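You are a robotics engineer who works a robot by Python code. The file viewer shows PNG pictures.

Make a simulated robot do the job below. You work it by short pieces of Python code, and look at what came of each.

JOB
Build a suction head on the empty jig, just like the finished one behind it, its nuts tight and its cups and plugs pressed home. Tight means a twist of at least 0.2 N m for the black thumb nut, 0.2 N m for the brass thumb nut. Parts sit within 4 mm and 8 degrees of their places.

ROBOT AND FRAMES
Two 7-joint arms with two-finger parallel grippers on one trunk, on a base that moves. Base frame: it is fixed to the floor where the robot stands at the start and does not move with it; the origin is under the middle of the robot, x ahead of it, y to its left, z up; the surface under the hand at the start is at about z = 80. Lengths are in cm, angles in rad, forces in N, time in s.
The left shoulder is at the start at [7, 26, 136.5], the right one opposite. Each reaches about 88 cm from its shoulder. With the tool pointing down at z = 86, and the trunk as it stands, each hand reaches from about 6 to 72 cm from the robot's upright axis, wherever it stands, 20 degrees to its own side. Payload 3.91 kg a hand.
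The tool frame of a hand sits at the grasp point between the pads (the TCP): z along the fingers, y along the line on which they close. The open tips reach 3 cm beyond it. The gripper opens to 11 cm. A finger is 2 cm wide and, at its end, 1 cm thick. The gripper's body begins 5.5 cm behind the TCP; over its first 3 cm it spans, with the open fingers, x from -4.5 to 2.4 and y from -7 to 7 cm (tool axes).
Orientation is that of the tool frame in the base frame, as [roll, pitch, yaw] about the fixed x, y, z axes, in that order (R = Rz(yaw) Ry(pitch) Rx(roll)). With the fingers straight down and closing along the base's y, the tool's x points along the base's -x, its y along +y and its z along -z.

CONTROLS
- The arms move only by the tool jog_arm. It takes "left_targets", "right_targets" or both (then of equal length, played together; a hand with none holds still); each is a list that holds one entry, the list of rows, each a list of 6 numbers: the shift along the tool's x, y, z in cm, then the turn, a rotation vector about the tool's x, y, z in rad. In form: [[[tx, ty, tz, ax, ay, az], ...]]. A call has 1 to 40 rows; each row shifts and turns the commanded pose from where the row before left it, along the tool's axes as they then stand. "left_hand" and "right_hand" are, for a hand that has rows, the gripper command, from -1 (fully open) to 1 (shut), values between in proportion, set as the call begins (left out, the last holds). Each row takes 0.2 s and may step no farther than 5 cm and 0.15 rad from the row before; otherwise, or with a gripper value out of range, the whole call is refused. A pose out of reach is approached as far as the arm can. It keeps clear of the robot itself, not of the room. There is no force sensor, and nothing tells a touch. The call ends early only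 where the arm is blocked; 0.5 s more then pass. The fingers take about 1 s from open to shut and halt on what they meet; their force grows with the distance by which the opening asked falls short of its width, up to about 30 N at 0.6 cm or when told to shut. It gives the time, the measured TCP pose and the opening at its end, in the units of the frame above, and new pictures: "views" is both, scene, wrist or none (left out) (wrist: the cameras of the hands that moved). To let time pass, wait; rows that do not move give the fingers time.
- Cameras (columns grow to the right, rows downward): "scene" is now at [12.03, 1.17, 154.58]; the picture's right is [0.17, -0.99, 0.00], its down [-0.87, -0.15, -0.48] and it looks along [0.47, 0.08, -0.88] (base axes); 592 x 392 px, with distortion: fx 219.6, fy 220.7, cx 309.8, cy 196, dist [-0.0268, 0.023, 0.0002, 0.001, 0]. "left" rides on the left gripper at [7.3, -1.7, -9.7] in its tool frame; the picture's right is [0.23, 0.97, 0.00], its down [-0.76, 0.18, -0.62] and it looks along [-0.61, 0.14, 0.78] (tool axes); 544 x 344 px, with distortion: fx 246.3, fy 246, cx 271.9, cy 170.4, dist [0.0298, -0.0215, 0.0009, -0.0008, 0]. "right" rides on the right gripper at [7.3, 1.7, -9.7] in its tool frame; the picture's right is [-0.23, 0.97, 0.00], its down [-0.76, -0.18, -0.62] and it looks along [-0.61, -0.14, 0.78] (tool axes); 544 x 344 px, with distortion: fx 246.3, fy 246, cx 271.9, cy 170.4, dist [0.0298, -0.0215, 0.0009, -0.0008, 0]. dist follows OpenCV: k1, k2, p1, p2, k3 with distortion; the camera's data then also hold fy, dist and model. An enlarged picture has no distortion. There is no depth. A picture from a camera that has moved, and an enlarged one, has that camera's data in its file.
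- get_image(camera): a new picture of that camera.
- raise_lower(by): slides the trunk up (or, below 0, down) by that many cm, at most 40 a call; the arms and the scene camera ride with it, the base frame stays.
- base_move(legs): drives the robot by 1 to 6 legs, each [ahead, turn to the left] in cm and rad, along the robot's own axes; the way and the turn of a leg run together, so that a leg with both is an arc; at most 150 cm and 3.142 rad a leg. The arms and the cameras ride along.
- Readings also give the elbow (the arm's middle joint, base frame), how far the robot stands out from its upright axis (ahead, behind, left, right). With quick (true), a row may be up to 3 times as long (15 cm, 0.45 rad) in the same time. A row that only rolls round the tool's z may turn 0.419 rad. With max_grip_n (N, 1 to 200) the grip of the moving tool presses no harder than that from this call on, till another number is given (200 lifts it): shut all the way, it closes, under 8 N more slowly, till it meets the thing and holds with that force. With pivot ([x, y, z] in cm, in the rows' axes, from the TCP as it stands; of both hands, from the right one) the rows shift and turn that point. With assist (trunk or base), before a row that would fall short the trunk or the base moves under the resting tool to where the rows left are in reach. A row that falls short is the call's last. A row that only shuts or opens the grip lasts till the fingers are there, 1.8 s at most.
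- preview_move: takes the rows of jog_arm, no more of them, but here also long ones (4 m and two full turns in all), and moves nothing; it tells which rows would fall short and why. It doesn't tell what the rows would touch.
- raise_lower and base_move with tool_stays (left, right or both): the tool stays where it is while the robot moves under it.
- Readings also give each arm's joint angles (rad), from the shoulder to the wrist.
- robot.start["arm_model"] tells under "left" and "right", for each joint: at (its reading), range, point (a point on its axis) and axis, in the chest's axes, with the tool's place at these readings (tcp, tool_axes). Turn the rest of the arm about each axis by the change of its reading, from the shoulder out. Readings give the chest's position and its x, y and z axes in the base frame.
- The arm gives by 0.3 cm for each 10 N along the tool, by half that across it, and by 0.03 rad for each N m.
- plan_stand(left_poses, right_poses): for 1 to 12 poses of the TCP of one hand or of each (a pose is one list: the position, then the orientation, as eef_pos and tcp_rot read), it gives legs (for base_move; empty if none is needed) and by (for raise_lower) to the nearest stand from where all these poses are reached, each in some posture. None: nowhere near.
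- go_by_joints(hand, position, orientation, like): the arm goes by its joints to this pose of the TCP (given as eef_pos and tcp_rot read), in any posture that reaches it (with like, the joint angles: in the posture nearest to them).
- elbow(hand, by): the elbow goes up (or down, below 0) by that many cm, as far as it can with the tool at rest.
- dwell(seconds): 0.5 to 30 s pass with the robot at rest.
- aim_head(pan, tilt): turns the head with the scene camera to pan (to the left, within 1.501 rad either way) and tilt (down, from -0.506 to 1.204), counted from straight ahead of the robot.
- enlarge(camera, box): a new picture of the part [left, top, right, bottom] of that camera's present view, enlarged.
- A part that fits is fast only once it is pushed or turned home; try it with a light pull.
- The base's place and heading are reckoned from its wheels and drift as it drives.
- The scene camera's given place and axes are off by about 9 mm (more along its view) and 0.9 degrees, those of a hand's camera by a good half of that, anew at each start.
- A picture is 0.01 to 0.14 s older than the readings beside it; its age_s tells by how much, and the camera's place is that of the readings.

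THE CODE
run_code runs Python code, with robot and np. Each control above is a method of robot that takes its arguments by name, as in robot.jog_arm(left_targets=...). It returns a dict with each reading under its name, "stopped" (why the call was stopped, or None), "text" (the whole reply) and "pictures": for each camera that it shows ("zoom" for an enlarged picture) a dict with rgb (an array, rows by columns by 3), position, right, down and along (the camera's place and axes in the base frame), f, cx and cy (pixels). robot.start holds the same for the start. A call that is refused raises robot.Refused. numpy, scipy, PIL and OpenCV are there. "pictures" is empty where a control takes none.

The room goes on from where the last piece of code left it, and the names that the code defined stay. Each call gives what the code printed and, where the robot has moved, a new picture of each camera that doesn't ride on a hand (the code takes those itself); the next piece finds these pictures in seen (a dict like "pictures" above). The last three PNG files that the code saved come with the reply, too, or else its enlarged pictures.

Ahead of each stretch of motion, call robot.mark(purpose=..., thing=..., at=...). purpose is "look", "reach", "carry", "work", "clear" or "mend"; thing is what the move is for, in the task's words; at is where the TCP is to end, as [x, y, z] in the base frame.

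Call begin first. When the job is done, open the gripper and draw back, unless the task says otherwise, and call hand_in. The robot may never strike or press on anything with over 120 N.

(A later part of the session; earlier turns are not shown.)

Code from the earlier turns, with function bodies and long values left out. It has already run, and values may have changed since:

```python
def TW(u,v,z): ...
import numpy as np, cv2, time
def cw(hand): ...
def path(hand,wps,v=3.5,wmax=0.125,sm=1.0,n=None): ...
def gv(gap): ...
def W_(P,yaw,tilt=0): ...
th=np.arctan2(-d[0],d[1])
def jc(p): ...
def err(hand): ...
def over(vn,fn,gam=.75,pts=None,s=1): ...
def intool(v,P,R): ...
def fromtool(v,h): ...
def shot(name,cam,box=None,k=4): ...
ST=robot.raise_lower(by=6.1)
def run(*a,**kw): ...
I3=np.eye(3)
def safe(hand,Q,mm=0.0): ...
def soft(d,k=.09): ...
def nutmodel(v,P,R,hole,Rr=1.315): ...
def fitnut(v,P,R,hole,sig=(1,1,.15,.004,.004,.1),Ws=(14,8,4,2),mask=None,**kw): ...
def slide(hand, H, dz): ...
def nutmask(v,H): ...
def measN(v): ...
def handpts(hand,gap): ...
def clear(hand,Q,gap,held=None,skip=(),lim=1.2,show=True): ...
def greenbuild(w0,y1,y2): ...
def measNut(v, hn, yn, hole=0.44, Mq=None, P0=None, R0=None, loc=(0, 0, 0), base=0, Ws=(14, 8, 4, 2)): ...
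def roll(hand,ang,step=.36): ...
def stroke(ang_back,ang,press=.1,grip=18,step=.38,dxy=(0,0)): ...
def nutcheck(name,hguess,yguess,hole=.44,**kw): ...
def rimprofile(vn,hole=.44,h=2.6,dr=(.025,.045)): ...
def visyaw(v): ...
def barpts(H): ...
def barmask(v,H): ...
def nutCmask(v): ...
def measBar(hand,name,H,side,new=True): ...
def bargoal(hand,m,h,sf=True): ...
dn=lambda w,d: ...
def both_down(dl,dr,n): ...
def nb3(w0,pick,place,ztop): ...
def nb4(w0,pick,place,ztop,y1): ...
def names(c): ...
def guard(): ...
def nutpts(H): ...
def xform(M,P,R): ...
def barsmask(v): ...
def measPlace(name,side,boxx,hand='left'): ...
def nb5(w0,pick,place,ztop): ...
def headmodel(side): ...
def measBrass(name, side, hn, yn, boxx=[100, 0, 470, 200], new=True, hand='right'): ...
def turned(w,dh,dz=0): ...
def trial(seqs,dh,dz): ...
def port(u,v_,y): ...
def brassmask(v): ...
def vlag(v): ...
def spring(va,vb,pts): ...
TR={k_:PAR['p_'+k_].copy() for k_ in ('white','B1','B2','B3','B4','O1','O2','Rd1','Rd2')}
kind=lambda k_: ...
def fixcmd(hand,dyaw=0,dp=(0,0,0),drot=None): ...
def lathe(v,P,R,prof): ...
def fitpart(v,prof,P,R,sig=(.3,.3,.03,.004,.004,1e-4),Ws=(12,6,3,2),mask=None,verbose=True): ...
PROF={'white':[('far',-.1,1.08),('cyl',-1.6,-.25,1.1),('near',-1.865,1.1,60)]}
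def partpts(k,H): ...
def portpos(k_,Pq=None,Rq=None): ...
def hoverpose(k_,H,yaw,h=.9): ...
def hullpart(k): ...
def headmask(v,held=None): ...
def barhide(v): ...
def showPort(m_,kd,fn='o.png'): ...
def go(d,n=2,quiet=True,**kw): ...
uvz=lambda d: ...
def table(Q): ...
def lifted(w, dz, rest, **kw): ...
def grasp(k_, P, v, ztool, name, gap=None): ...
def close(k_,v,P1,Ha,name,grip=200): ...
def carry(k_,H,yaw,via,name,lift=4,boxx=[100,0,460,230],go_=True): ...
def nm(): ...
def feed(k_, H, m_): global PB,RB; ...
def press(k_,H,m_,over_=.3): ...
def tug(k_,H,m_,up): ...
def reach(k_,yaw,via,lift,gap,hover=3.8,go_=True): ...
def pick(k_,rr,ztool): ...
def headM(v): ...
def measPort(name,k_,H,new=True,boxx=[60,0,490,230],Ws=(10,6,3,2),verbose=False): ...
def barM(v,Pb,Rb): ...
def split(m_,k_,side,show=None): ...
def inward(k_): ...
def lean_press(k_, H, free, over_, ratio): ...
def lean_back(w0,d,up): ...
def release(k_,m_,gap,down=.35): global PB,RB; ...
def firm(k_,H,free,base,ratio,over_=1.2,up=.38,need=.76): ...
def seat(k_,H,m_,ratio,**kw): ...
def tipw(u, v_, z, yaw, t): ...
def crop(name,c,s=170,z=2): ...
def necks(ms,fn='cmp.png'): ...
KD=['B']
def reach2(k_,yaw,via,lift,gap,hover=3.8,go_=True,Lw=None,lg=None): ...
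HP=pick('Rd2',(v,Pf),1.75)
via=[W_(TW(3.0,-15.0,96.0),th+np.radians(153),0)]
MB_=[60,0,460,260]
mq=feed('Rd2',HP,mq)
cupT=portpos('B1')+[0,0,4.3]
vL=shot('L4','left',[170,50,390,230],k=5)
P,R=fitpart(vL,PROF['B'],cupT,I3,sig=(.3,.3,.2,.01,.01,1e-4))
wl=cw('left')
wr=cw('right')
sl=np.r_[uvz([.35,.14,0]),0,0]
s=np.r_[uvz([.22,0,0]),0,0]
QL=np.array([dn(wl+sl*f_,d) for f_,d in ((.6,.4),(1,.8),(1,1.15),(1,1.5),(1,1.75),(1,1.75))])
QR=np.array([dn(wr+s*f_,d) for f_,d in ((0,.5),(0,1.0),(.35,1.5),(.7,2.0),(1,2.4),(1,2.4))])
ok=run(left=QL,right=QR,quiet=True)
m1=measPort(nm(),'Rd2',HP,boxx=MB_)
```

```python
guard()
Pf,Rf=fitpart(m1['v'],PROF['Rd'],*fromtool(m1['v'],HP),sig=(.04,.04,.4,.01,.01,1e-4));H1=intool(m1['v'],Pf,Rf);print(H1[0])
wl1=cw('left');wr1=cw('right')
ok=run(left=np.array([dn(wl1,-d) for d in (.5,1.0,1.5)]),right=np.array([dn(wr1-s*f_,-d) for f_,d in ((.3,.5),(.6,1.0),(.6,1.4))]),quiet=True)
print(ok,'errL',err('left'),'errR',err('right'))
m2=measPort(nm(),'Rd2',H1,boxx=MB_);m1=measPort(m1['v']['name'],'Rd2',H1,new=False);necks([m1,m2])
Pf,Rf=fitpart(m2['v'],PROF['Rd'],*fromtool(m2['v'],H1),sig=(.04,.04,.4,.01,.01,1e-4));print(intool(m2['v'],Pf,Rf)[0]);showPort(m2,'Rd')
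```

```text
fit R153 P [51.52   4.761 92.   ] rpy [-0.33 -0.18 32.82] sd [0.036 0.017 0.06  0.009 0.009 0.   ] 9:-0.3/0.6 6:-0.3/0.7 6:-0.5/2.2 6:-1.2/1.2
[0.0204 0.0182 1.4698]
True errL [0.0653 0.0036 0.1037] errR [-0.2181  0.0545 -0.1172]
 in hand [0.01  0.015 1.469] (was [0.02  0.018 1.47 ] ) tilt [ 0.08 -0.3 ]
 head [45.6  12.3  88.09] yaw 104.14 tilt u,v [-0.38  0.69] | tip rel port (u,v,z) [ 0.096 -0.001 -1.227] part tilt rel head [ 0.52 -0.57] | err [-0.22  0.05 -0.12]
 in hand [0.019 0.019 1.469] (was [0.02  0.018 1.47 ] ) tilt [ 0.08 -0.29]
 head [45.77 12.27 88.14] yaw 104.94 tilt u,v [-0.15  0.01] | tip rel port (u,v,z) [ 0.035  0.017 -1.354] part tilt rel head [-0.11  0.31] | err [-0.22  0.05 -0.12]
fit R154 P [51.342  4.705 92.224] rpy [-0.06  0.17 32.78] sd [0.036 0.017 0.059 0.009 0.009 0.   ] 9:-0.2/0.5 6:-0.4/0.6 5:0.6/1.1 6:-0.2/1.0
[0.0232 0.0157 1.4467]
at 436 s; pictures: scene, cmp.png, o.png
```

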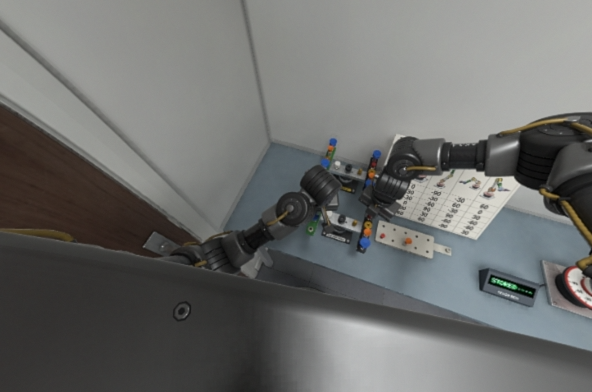

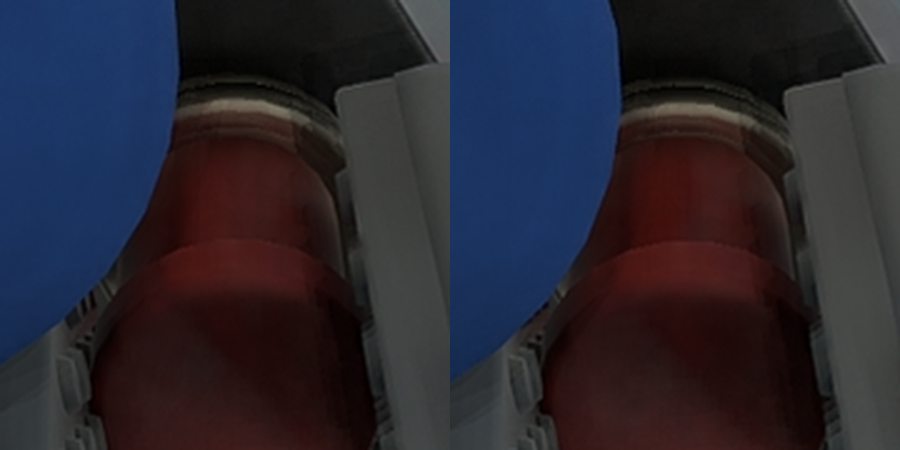

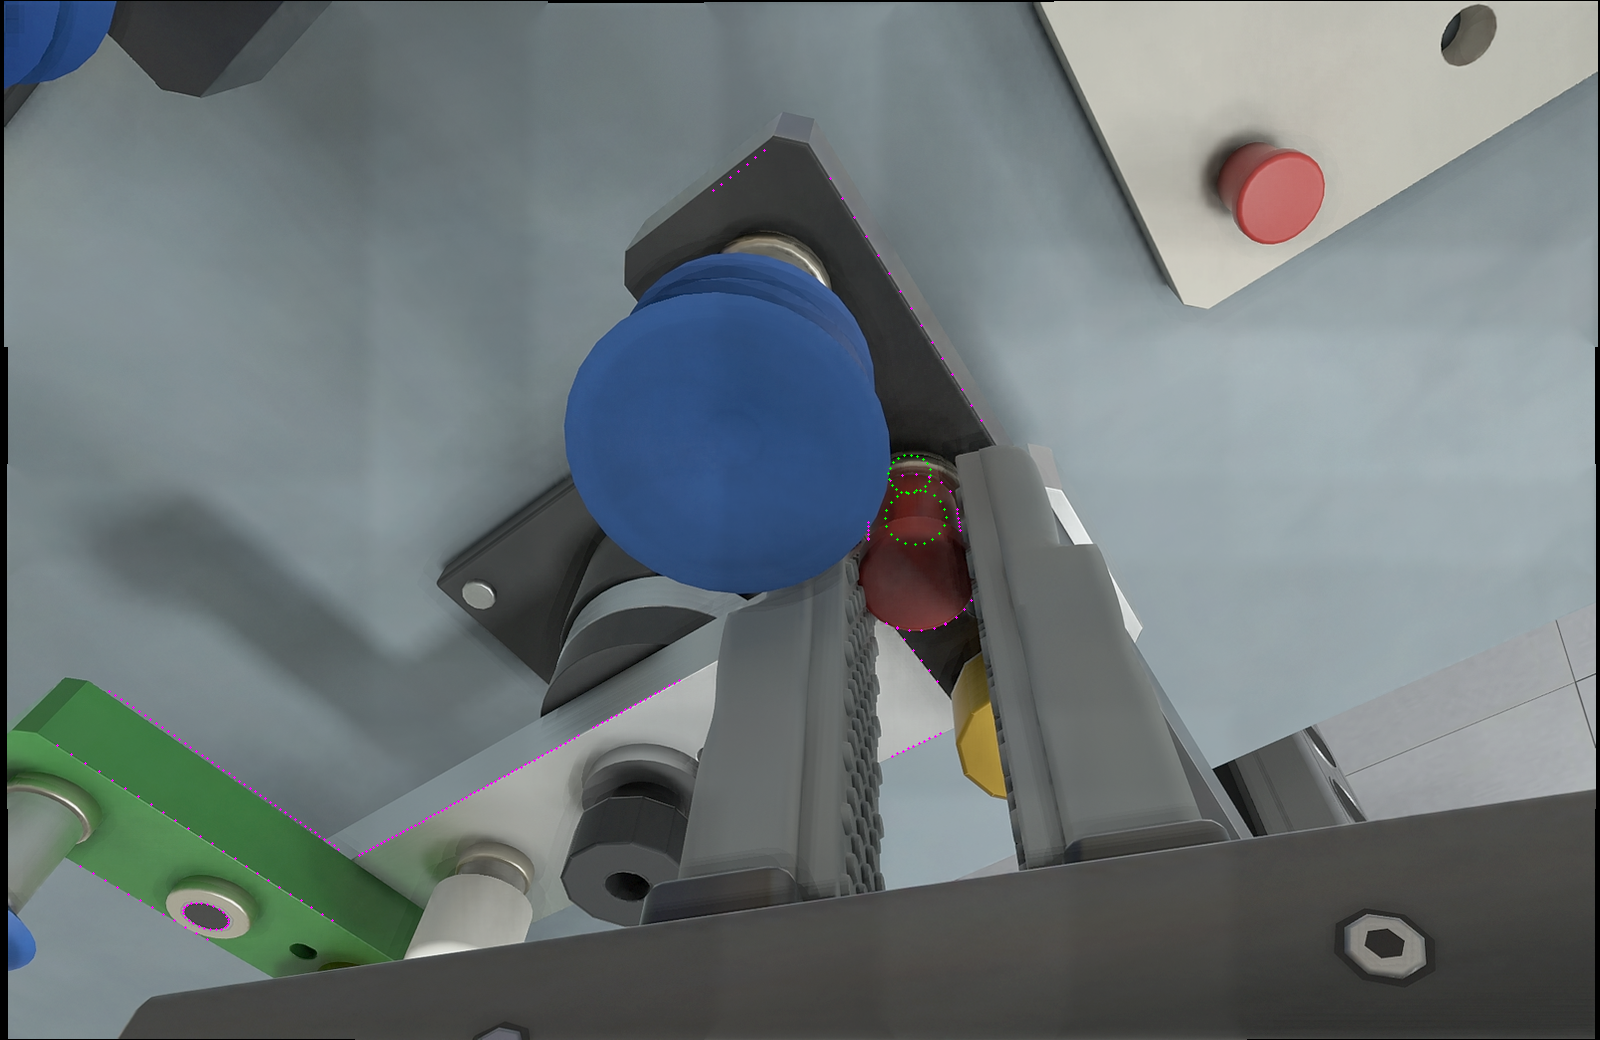

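```python
guard()
robot.mark(purpose='clear',thing='red plug',at=list(cw('right')[:3]+[0,0,4]))
go(uvz([.14,0,-.27]),n=2)
m3=measPort(nm(),'Rd2',H1,boxx=MB_)
release('Rd2',m3,2.4,down=0)
wl=cw('left');park=W_(TW(-6,28.5,93),th+np.radians(10),.1)
Lw=[wl+[0,0,.9,0,0],W_(TW(-4,15,98.3),th+np.radians(18),.14),park]
via=[W_(TW(3.0,-15,96.5),th+np.radians(150),0)]
rr=reach2('O1',135,via,4.0,3.5,go_=False,Lw=Lw)
```

```text
in hand [0.01  0.016 1.469] (was [0.02  0.018 1.47 ] ) tilt [ 0.08 -0.3 ]
 head [45.71 12.25 88.1 ] yaw 104.70 tilt u,v [-0.16  0.16] | tip rel port (u,v,z) [ 0.06   0.012 -1.31 ] part tilt rel head [ 0.47 -0.02] | err [-0.2  -0.04  0.04]
  near: [('tO1', 0.98, 'row 8', 'hand'), ('pB3', 0.0, 'row 1', 'hand')]
  near: [('pB1', 0.4, 'row 0', 'hand')]
  model: wall,body,j6,j5,j4,j7 [-0.01  0.12  0.01  1.17  0.42  2.04] end q [ 0.    0.07 -0.21  1.9   0.21 -1.8   0.04] elbow [-38.  29. 105.]
preview {'left': 11} every row is in reach
  model: wall,body,j6,j5,j4,j7 [1.   0.68 1.61 0.32 0.57 2.56] end q [ 1.23  0.68 -2.09  1.7  -0.86 -0.34  0.32] elbow [ -2. -42. 131.]
preview {'right': 11} every row is in reach
[[  3.8  -8.9  94.1 158. ]
 [  3.8  -8.9  95.5 158. ]
 [  3.8  -9.2  96.7 157.6]
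 [  3.4 -11.9  97.  154. ]
 [  3.  -15.3  96.2 149.4]
 [  2.6 -18.4  94.5 144.7]
 [  2.2 -21.4  92.7 139.9]
 [  1.8 -24.   91.1 135.7]
 [  1.8 -24.4  90.3 135. ]
 [  1.8 -24.4  89.6 135. ]
 [  1.8 -24.4  89.4 135. ]]
[[-3.5  8.9 98.1 22. ]
 [-3.6  9.8 98.6 21.3]
 [-3.8 12.2 98.5 19.8]
 [-4.  14.8 98.2 18.1]
 [-4.3 17.3 97.4 16.7]
 [-4.7 19.7 96.5 15.2]
 [-5.  22.1 95.5 13.8]
 [-5.4 24.5 94.6 12.4]
 [-5.8 26.9 93.6 11. ]
 [-6.  28.3 93.1 10.1]
 [-6.  28.5 93.  10. ]]
at 437 s; pictures: scene, 2476_zoom.png, 2477_zoom.png, 2478_zoom.png
```

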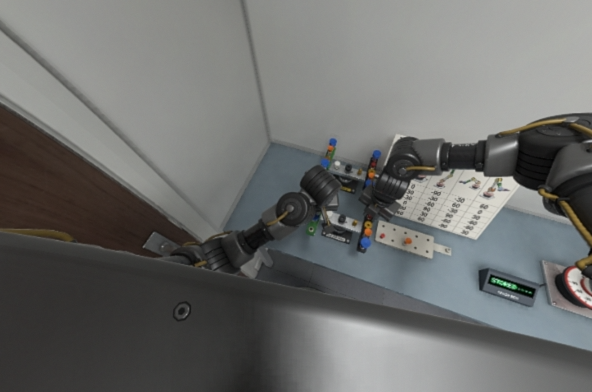

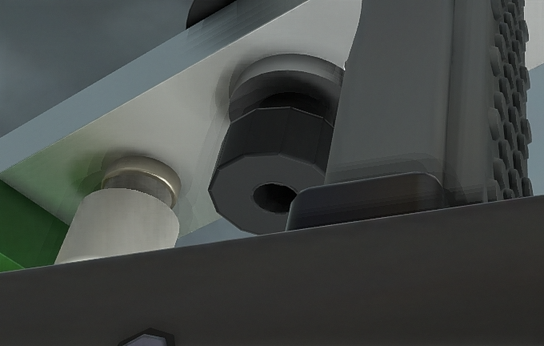

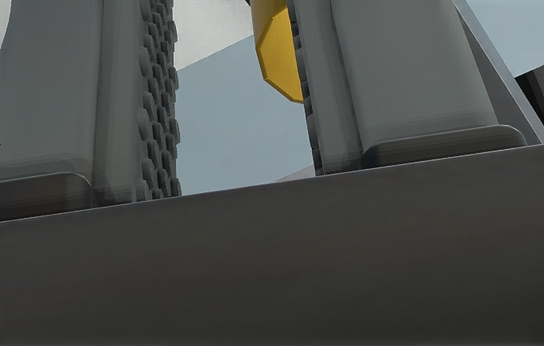

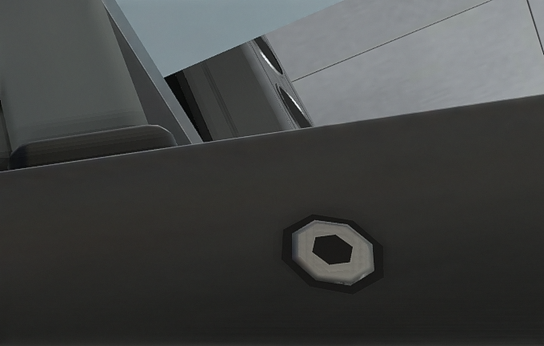

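```python
guard()
for pk,yw,t,mid in (((-6,28.5,93),10,.05,(-4,15,98.0,18,.1)),((-4,27,94),10,.05,(-3.5,15,98,18,.1)),((-2,27,95),10,.08,(-3,15,98.2,18,.12)),((-3,27,94),5,.05,(-3,15,98,15,.1)),((-3,27,93),15,.03,(-3,15,98,20,.1))):
    park=W_(TW(*pk),th+np.radians(yw),t);Lw=[wl+[0,0,.8,0,0],W_(TW(*mid[:3]),th+np.radians(mid[3]),mid[4]),park]
    QL=path('left',Lw,n=12);print(pk,yw,t,end=' ');safe('left',QL)
```

```text
(-6, 28.5, 93) 10 0.05   model: wall,body,j6,j5,j4,j7 [ 0.01  0.12 -0.    1.18  0.45  2.04] end q [ 0.03  0.06 -0.2   1.88  0.21 -1.85  0.04] elbow [-37.  29. 105.]
preview {'left': 12} left hand would fall short: row 11 (row 11: the arm would meet the robot's body; short by 1.2 cm and 0.017 rad; another posture of the arm reaches the last pose; with assist the robot looks for a place from which the rows are in reach)
(-4, 27, 94) 10 0.05   model: wall,body,j6,j5,j4,j7 [0.02 0.11 0.   1.19 0.47 2.04] end q [ 0.08  0.05 -0.24  1.85  0.19 -1.87  0.09] elbow [-35.  29. 105.]
preview {'left': 12} left hand would fall short: row 11 (row 11: the arm would meet the robot's body; short by 1.0 cm and 0.017 rad; another posture of the arm reaches the last pose; with assist the robot looks for a place from which the rows are in reach)
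(-2, 27, 95) 10 0.08   model: wall,body,j6,j5,j4,j7 [0.02 0.11 0.01 1.2  0.48 2.04] end q [ 0.13  0.04 -0.24  1.83  0.18 -1.87  0.1 ] elbow [-33.  29. 106.]
preview {'left': 12} every row is in reach
(-3, 27, 94) 5 0.05   model: wall,body,j6,j5,j4,j7 [0.03 0.09 0.01 1.2  0.49 2.04] end q [ 0.11  0.03 -0.21  1.82  0.15 -1.87  0.01] elbow [-34.  28. 105.]
preview {'left': 12} left hand would fall short: row 10, 11 (row 10: the arm would meet the robot's body; short by 2.1 cm and 0.035 rad; another posture of the arm reaches the last pose; with assist the robot looks for a place from which the rows are in reach)
(-3, 27, 93) 15 0.03   model: wall,body,j6,j5,j4,j7 [0.03 0.1  0.   1.18 0.49 2.04] end q [ 0.11  0.04 -0.24  1.78  0.2  -1.86  0.16] elbow [-34.  28. 106.]
preview {'left': 12} every row is in reach
at 437 s; pictures: scene
```

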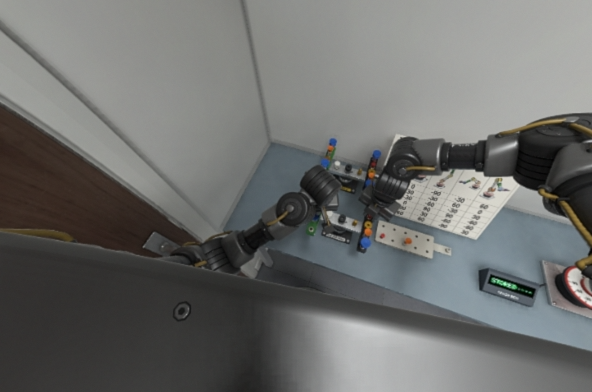

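```python
guard()
park=W_(TW(-1,28,94),th+np.radians(15),.06);Lw=[wl+[0,0,.8,0,0],W_(TW(-2.7,15,98.1),th+np.radians(20),.12),park]
via=[W_(TW(3.0,-15,97.2),th+np.radians(150),0)]
rr=reach2('O1',138,via,5.0,3.3,Lw=Lw,lg=gv(4))
```

```text
near: [('tO1', 0.93, 'row 9', 'hand'), ('pB3', 0.18, 'row 1', 'hand'), ('pRd2', 1.12, 'row 0', 'hand')]
  near: [('pB1', 0.38, 'row 0', 'hand')]
  model: wall,body,j6,j5,j4,j7 [0.02 0.11 0.01 1.19 0.49 2.04] end q [ 0.16  0.04 -0.21  1.76  0.19 -1.85  0.15] elbow [-32.  29. 106.]
preview {'left': 12} every row is in reach
  model: wall,body,j6,j5,j4,j7 [1.   0.68 1.61 0.3  0.56 2.55] end q [ 1.24  0.68 -2.1   1.7  -0.86 -0.34  0.27] elbow [ -2. -42. 131.]
preview {'right': 12} every row is in reach
[[  3.8  -8.9  94.1 158. ]
 [  3.8  -8.9  95.5 158. ]
 [  3.8  -8.9  96.6 158. ]
 [  3.6 -10.3  98.1 156.1]
 [  3.2 -13.4  97.5 152. ]
 [  2.8 -16.4  96.2 148.2]
 [  2.5 -19.1  94.4 144.7]
 [  2.1 -21.9  92.6 141.3]
 [  1.8 -24.1  91.1 138.5]
 [  1.8 -24.4  90.3 138. ]
 [  1.8 -24.4  89.6 138. ]
 [  1.8 -24.4  89.4 138. ]]
[[-3.5  8.8 98.  22. ]
 [-3.4  9.5 98.4 21.8]
 [-3.2 11.4 98.5 21.2]
 [-2.9 13.7 98.2 20.4]
 [-2.6 16.  97.8 19.6]
 [-2.3 18.2 97.1 18.8]
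 [-2.  20.3 96.4 17.9]
 [-1.7 22.5 95.7 17.1]
 [-1.4 24.7 95.  16.3]
 [-1.2 26.8 94.4 15.5]
 [-1.  27.9 94.  15. ]
 [-1.  28.  94.  15. ]]
at 437 s; pictures: scene
```

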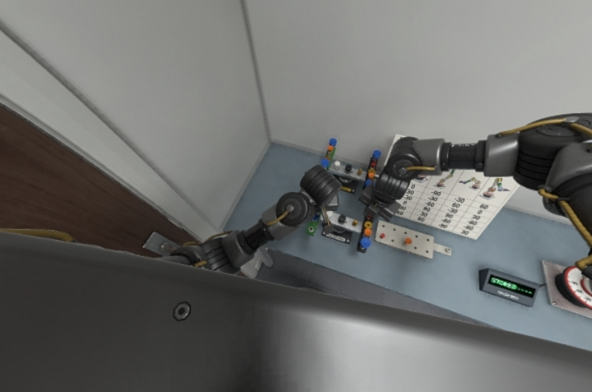

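```python
guard()
wr=cw('right');gr=W_(TR['O1']+[0,0,3.8],th+np.radians(138),0);sh=np.r_[uvz([-.4,0,0]),0,0]
Q=path('right',[wr+sh+[0,0,5,0,0],W_(TW(2.7,-15,97.2),th+np.radians(150),0),gr+[0,0,1.4,0,0]]);Q=Q[np.argmax(Q[:,2]>wr[2]+3.0):]
Q=np.vstack([wr+sh*.3+[0,0,.7,0,0],wr+sh*.9+[0,0,2.3,0,0],Q[:-1],gr+[0,0,.9,0,0],gr+[0,0,.2,0,0],gr]);QL=path('left',Lw,n=len(Q))
c=clear('right',Q,3.3);table(Q)
if c>.25 and safe('right',Q) and safe('left',QL):
    robot.mark(purpose='reach',thing='orange cup',at=list(TR['O1']+[0,0,1]))
    print(run(right=Q,left=QL,rg=gv(3.3),lg=gv(4)));v=shot(nm(),'right',[190,50,390,210],k=5)
    P,R=fitpart(v,PROF['O'],TR['O1'],I3,sig=(.3,.3,.03,.002,.002,1e-4));print(' moved',(P-TR['O1']).round(2),'in tool',intool(v,P,R)[0].round(2));over(v['name'],'o.png');rr=(v,P)
```

```text
near: [('blackbar', 0.63, 'row 0', 'hand'), ('nutR', 1.07, 'row 1', 'hand'), ('tO1', 0.93, 'row 11', 'hand'), ('pB3', 0.43, 'row 3', 'hand'), ('pRd2', 0.81, 'row 0', 'hand')]
[[  3.7  -8.9  94.2 158. ]
 [  3.4  -8.9  95.8 158. ]
 [  3.6  -8.9  96.6 158. ]
 [  3.2 -10.3  98.1 156.1]
 [  2.9 -13.4  97.5 152.1]
 [  2.6 -16.4  96.2 148.2]
 [  2.3 -19.1  94.4 144.7]
 [  2.  -21.9  92.6 141.3]
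 [  1.8 -24.1  91.1 138.5]
 [  1.8 -24.4  90.3 138. ]
 [  1.8 -24.4  89.6 138. ]
 [  1.8 -24.4  89.4 138. ]]
  model: wall,body,j6,j5,j4,j7 [1.   0.68 1.61 0.3  0.55 2.54] end q [ 1.24  0.68 -2.1   1.7  -0.86 -0.34  0.27] elbow [ -2. -42. 131.]
preview {'right': 12} every row is in reach
  model: wall,body,j6,j5,j4,j7 [0.02 0.11 0.01 1.19 0.49 2.04] end q [ 0.16  0.04 -0.21  1.76  0.19 -1.85  0.15] elbow [-32.  29. 106.]
preview {'left': 12} every row is in reach
left P [37.27 38.94 94.09] T [-1.01 27.95 94.09] err [ 0.01 -0.05  0.09] [-0.007 -0.003  0.003] gap 4.03 q [0.152, -0.002, -0.14, 1.756, 0.04, -1.848, 0.22] elbowT [-32.  28. 106.]
right P [ 53.76 -11.11  89.5 ] T [  1.6  -24.68  89.5 ] err [-0.08 -0.29  0.07] [ 0.    -0.003  0.006] gap 3.3 q [1.244, 0.689, -2.11, 1.716, -0.852, -0.351, 0.271] elbowT [ -2. -42. 131.]
t 440.7 chest [3.19, 0.54, 142.66] stopped: None
True
fit R156 P [ 53.921 -10.973  85.618] rpy [-0.    0.01 -0.  ] sd [0.011 0.008 0.025 0.002 0.002 0.   ] 44:0.1/0.2 9:0.6/1.2 7:-0.6/1.4 11:0.1/0.1 11:-0.1/0.1
 moved [ 0.08 -0.16 -0.01] in tool [ 0.06 -0.19  3.93]
at 441 s; pictures: scene, o.png
```

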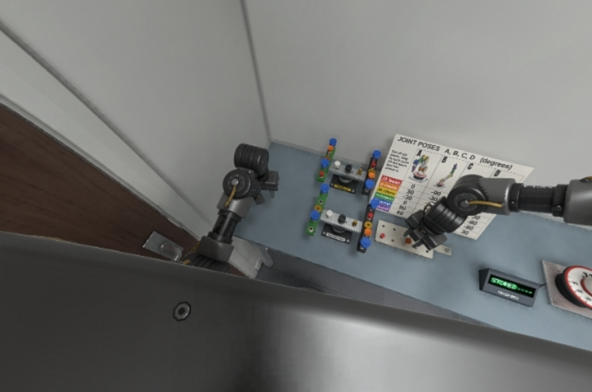

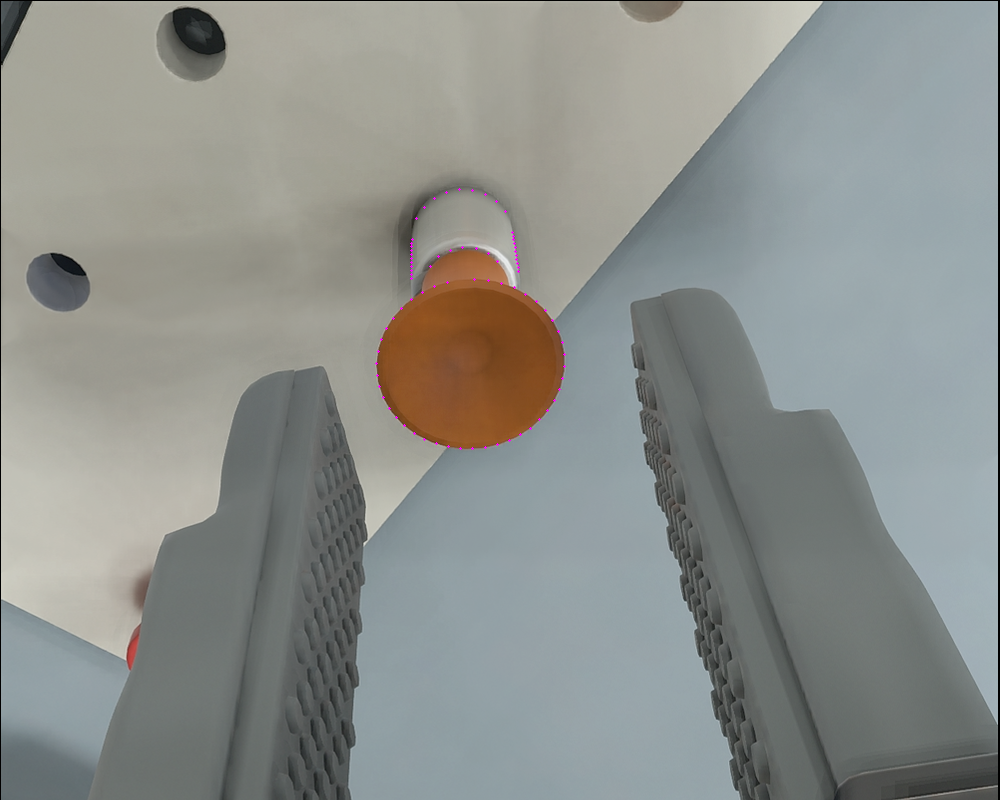

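```python
guard()
HP=pick('O1',rr,1.0)
via=[W_(TW(2.6,-13.5,101.5),th+np.radians(147),0),W_(TW(3.3,-3,101.5),th+np.radians(153),0)]
mq=carry('O1',HP,158,via,nm(),lift=5.5,go_=False)
```

```text
fit R157a P [ 53.846 -10.881  85.624] rpy [ 0.02 -0.03 -0.  ] sd [0.012 0.008 0.02  0.002 0.002 0.   ] 43:-0.0/0.1 9:-0.0/0.3 7:-0.4/1.5 11:0.0/0.0 11:0.0/0.1
 before closing [0.0427 0.0403 1.0605]
fit R157b P [ 53.87  -10.824  85.632] rpy [-0.79  0.38 -0.  ] sd [0.014 0.01  0.024 0.003 0.004 0.   ] 29:-0.2/0.2 9:-1.0/1.1 7:-1.7/2.1 11:-0.1/0.1 11:-0.3/0.3
 held [0.0386 0.0017 1.0469] [ 0.11 -1.  ] gap 2.07
  near: [('green', 0.94, 'row 16', 'held'), ('pB2', 0.87, 'row 16', 'hand')]
  model: wall,body,j6,j5,j4,j7 [1.   0.24 1.62 0.22 0.47 2.37] end q [ 1.38 -0.13 -2.    1.26 -1.13 -0.06  0.37] elbow [  1. -12. 134.]
preview {'right': 17} every row is in reach
[[  1.9 -24.3  86.9 138. ]
 [  1.9 -24.3  88.1 138. ]
 [  1.9 -24.3  90.  138. ]
 [  2.  -23.1  93.  139. ]
 [  2.2 -20.5  95.4 141.2]
 [  2.3 -17.8  97.7 143.4]
 [  2.5 -15.2 100.  145.6]
 [  2.7 -12.2 101.4 147.7]
 [  2.9  -8.7 101.5 149.7]
 [  3.2  -5.2 101.5 151.8]
 [  3.3  -1.7 101.2 153.6]
 [  3.5   1.8 100.5 155. ]
 [  3.6   5.3  99.8 156.5]
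 [  3.7   8.2  99.2 157.8]
 [  3.7   8.7  98.7 158. ]
 [  3.7   8.7  98.  158. ]
 [  3.7   8.7  97.6 158. ]]
at 443 s; pictures: scene, o2.png
```

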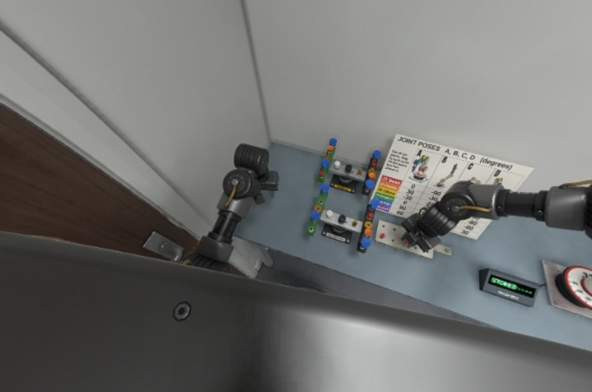

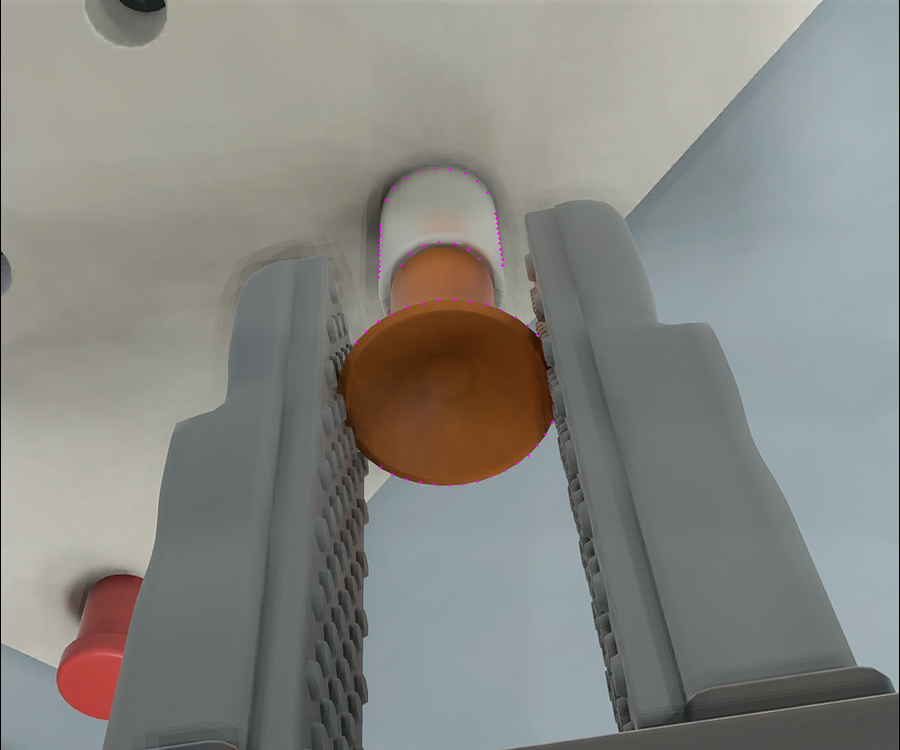

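```python
guard()
MB_=[60,0,490,260];KD[0]='O'
mq=carry('O1',HP,158,via,nm(),lift=5.5,boxx=MB_)
```

```text
near: [('green', 0.94, 'row 16', 'held'), ('pB2', 0.87, 'row 16', 'hand')]
  model: wall,body,j6,j5,j4,j7 [1.   0.24 1.62 0.22 0.47 2.37] end q [ 1.38 -0.13 -2.    1.26 -1.13 -0.06  0.37] elbow [  1. -12. 134.]
preview {'right': 17} every row is in reach
 in hand [0.066 0.    1.007] (was [0.039 0.002 1.047] ) tilt [-0.37 -1.2 ]
 head [45.67 12.26 88.15] yaw 104.90 tilt u,v [-0.39  0.24] | tip rel port (u,v,z) [-0.039 -0.176  1.016] part tilt rel head [0.38 0.89] | err [-0.07 -0.05  0.1 ]
at 446 s; pictures: scene, o.png
```

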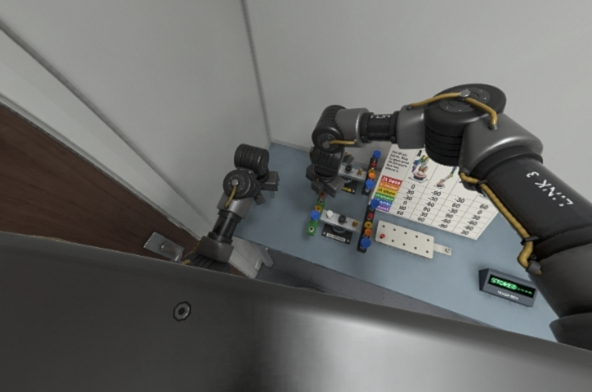

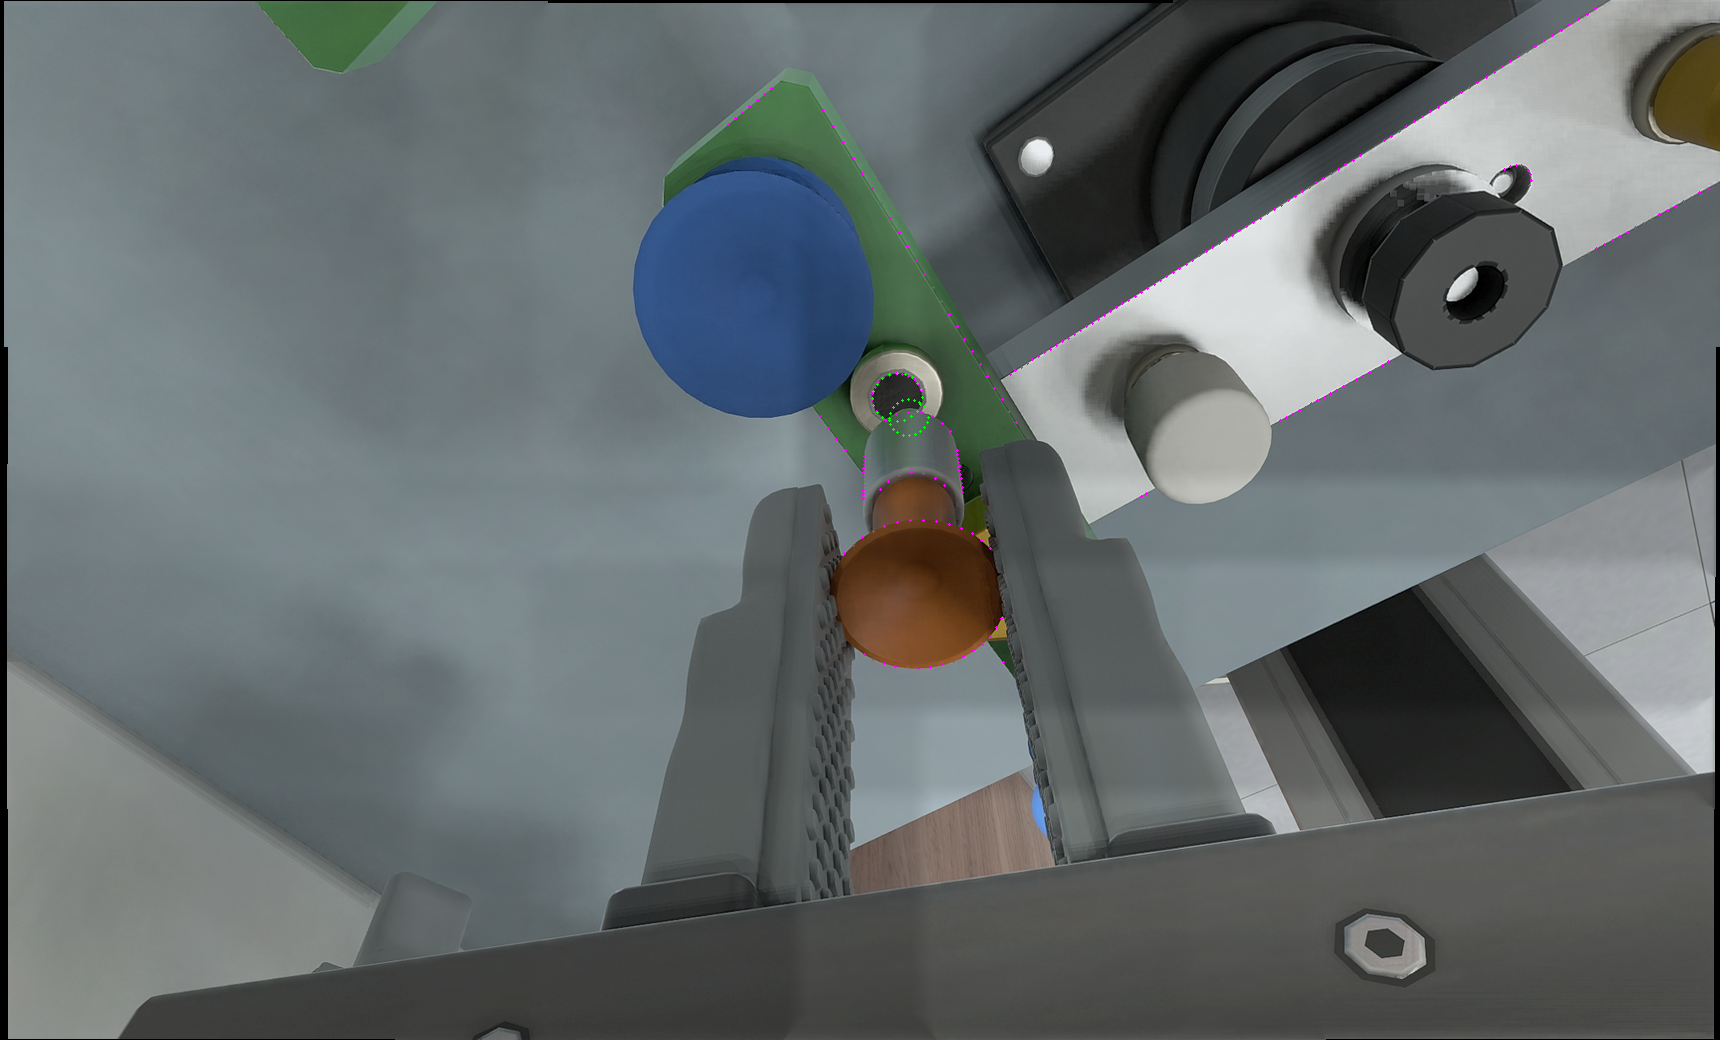

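```python
guard()
mq=feed('O1',HP,mq);a=split(mq,'O1',1);showPort(mq,'O')
```

```text
in hand [0.067 0.001 1.006] (was [0.039 0.002 1.047] ) tilt [-0.36 -1.17]
 head [45.79 12.23 88.19] yaw 104.87 tilt u,v [-0.38  0.24] | tip rel port (u,v,z) [-0.199 -0.033  0.177] part tilt rel head [0.34 0.72] | err [-0.18 -0.1   0.1 ]
 in hand [0.068 0.001 1.005] (was [0.039 0.002 1.047] ) tilt [-0.41 -1.18]
 head [45.72 12.23 88.05] yaw 104.81 tilt u,v [-0.51  0.27] | tip rel port (u,v,z) [ 0.023  0.062 -0.287] part tilt rel head [0.36 0.77] | err [-0.21 -0.06  0.05]
R161 bar z 89.66 tilt [ 0.76 -0.11] beam z 88.13 tilt [-1.43 -0.06] port z 90.08 tip in bar [ 0.03  0.05 -0.26] part tilt [-0.15  1.04] tool z 96.36 cmd 96.33
at 448 s; pictures: scene, o.png
```

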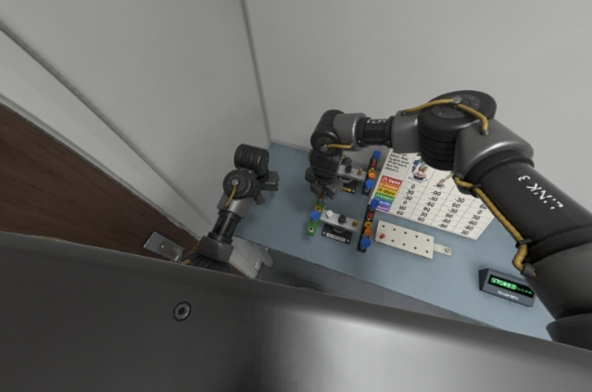

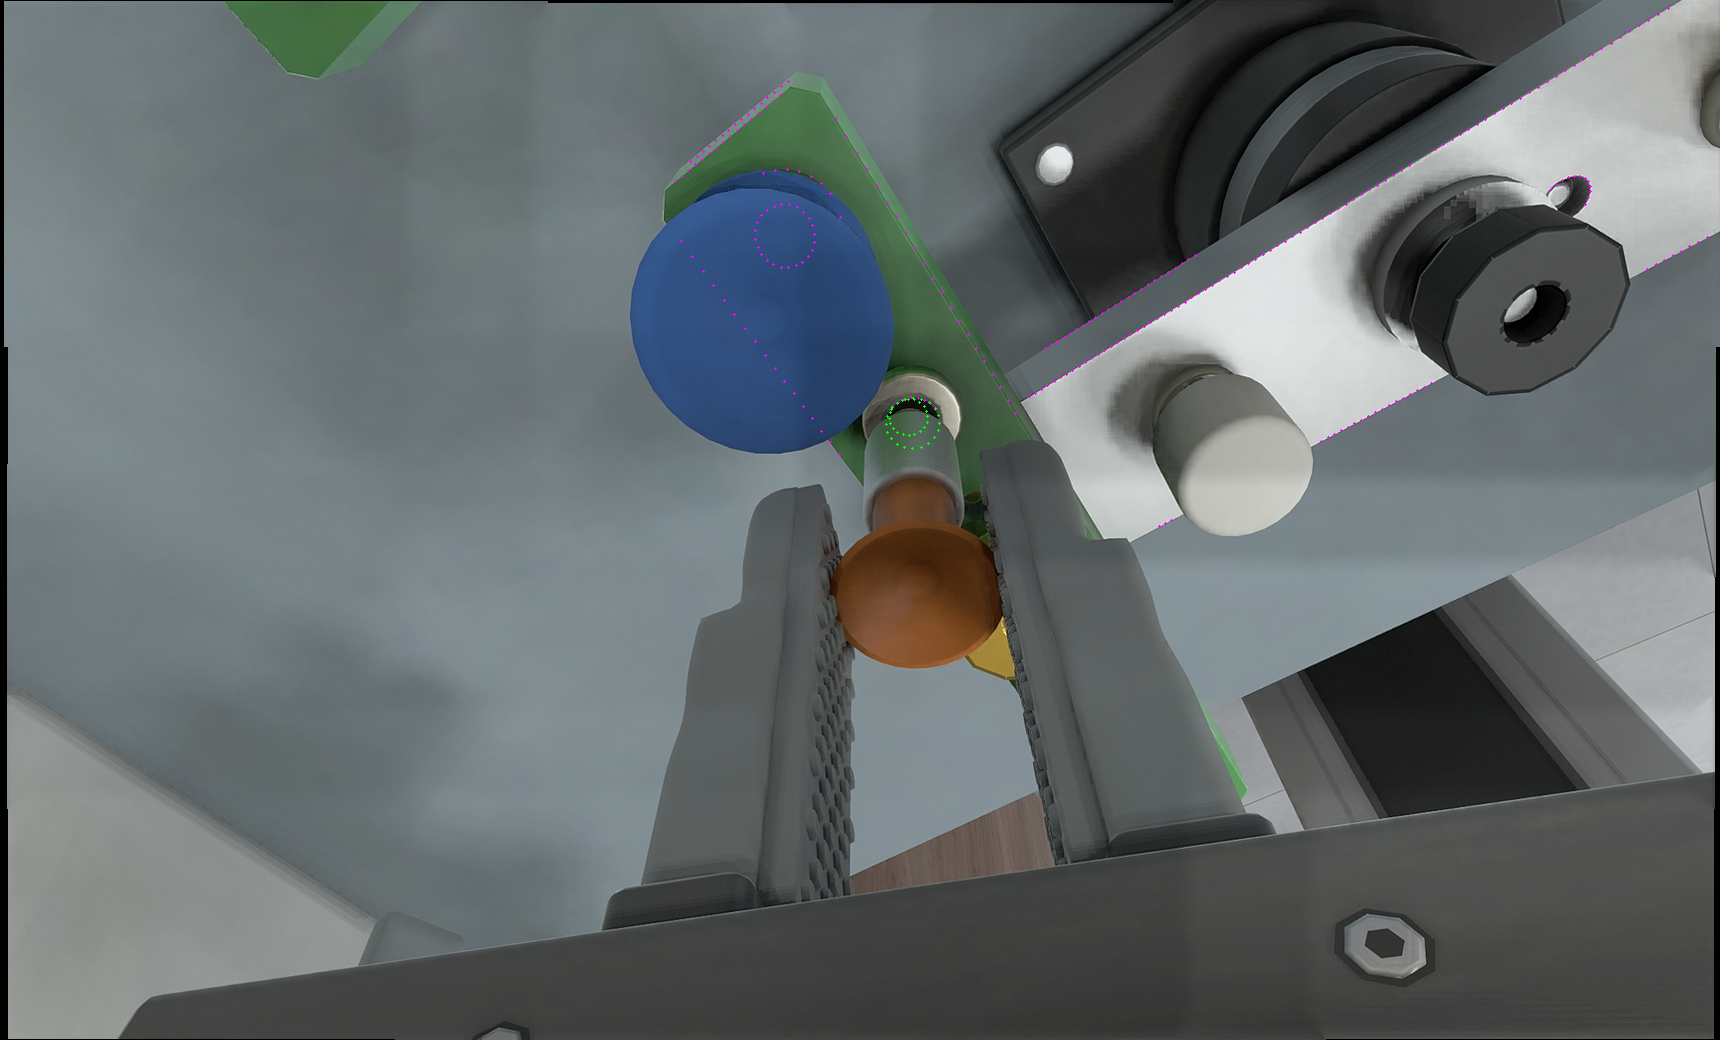

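```python
guard()
w0,dd=lean_press('O1',HP,mq['d'][2]+.03,1.45,.42)
print(ST['stopped'],err('right'))
m1=measPort(nm(),'O1',HP,boxx=MB_);a=split(m1,'O1',1);showPort(m1,'O')
```

```text
None [-0.2479  0.9186  1.1807]
 in hand [ 0.073 -0.005  0.964] (was [0.039 0.002 1.047] ) tilt [-0.44 -3.08]
 head [45.69 12.35 88.21] yaw 104.26 tilt u,v [0.   0.49] | tip rel port (u,v,z) [-0.073  0.142 -1.6  ] part tilt rel head [0.17 2.15] | err [-0.25  0.92  1.18]
R162 bar z 89.53 tilt [0.68 0.17] beam z 88.30 tilt [-0.47  1.18] port z 89.96 tip in bar [ 0.09  0.16 -1.36] part tilt [0.17 2.64] tool z 95.09 cmd 93.94
at 450 s; pictures: scene, o.png
```

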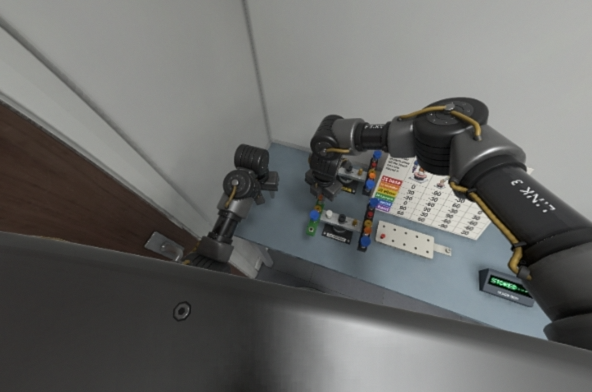

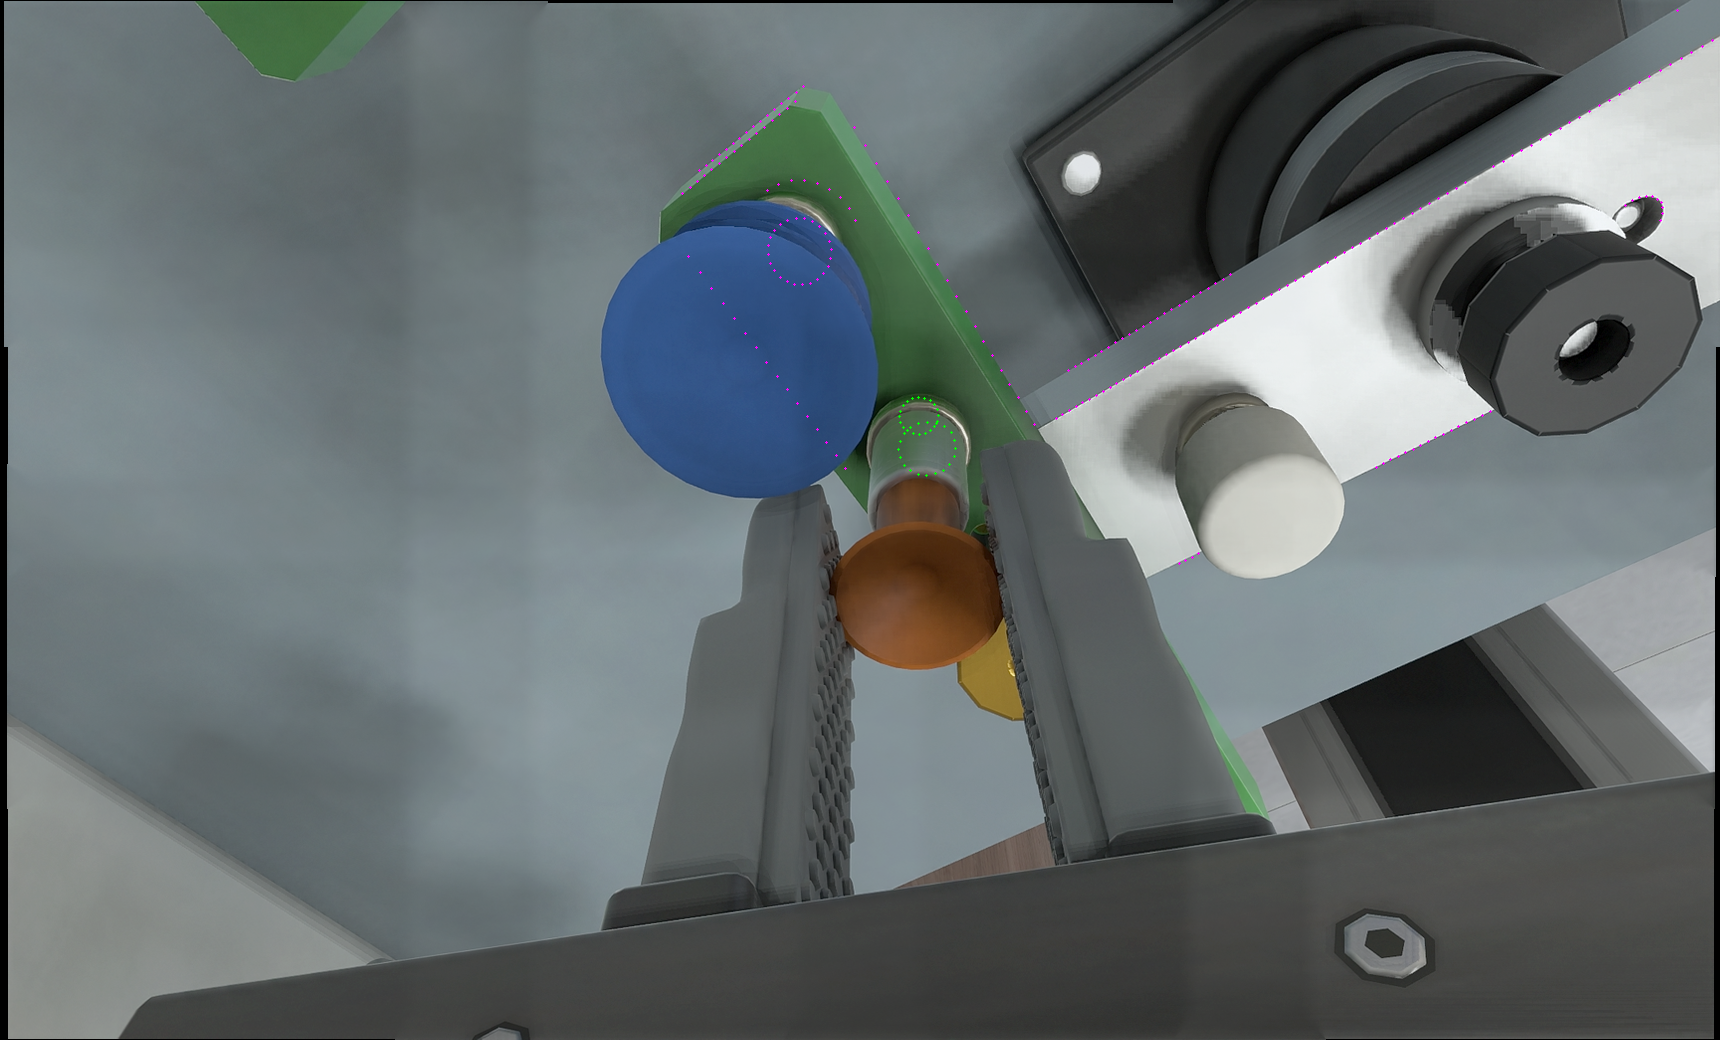

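```python
guard()
lean_back(w0,dd,.36)
m2=measPort(nm(),'O1',HP,boxx=MB_);b=split(m2,'O1',1);necks([m1,m2]);showPort(m2,'O')
```

```text
in hand [0.079 0.002 1.001] (was [0.039 0.002 1.047] ) tilt [-0.62 -0.74]
 head [45.64 12.13 88.05] yaw 105.13 tilt u,v [ 0.07 -0.26] | tip rel port (u,v,z) [ 0.149  0.078 -0.848] part tilt rel head [-0.49  1.17] | err [-0.27  0.    0.06]
R163 bar z 89.73 tilt [ 0.1 -0.4] beam z 88.16 tilt [-0.55 -0.32] port z 90.20 tip in bar [ 0.25  0.1  -0.89] part tilt [-0.42  0.91] tool z 95.84 cmd 95.75
at 451 s; pictures: scene, cmp.png, o.png
```

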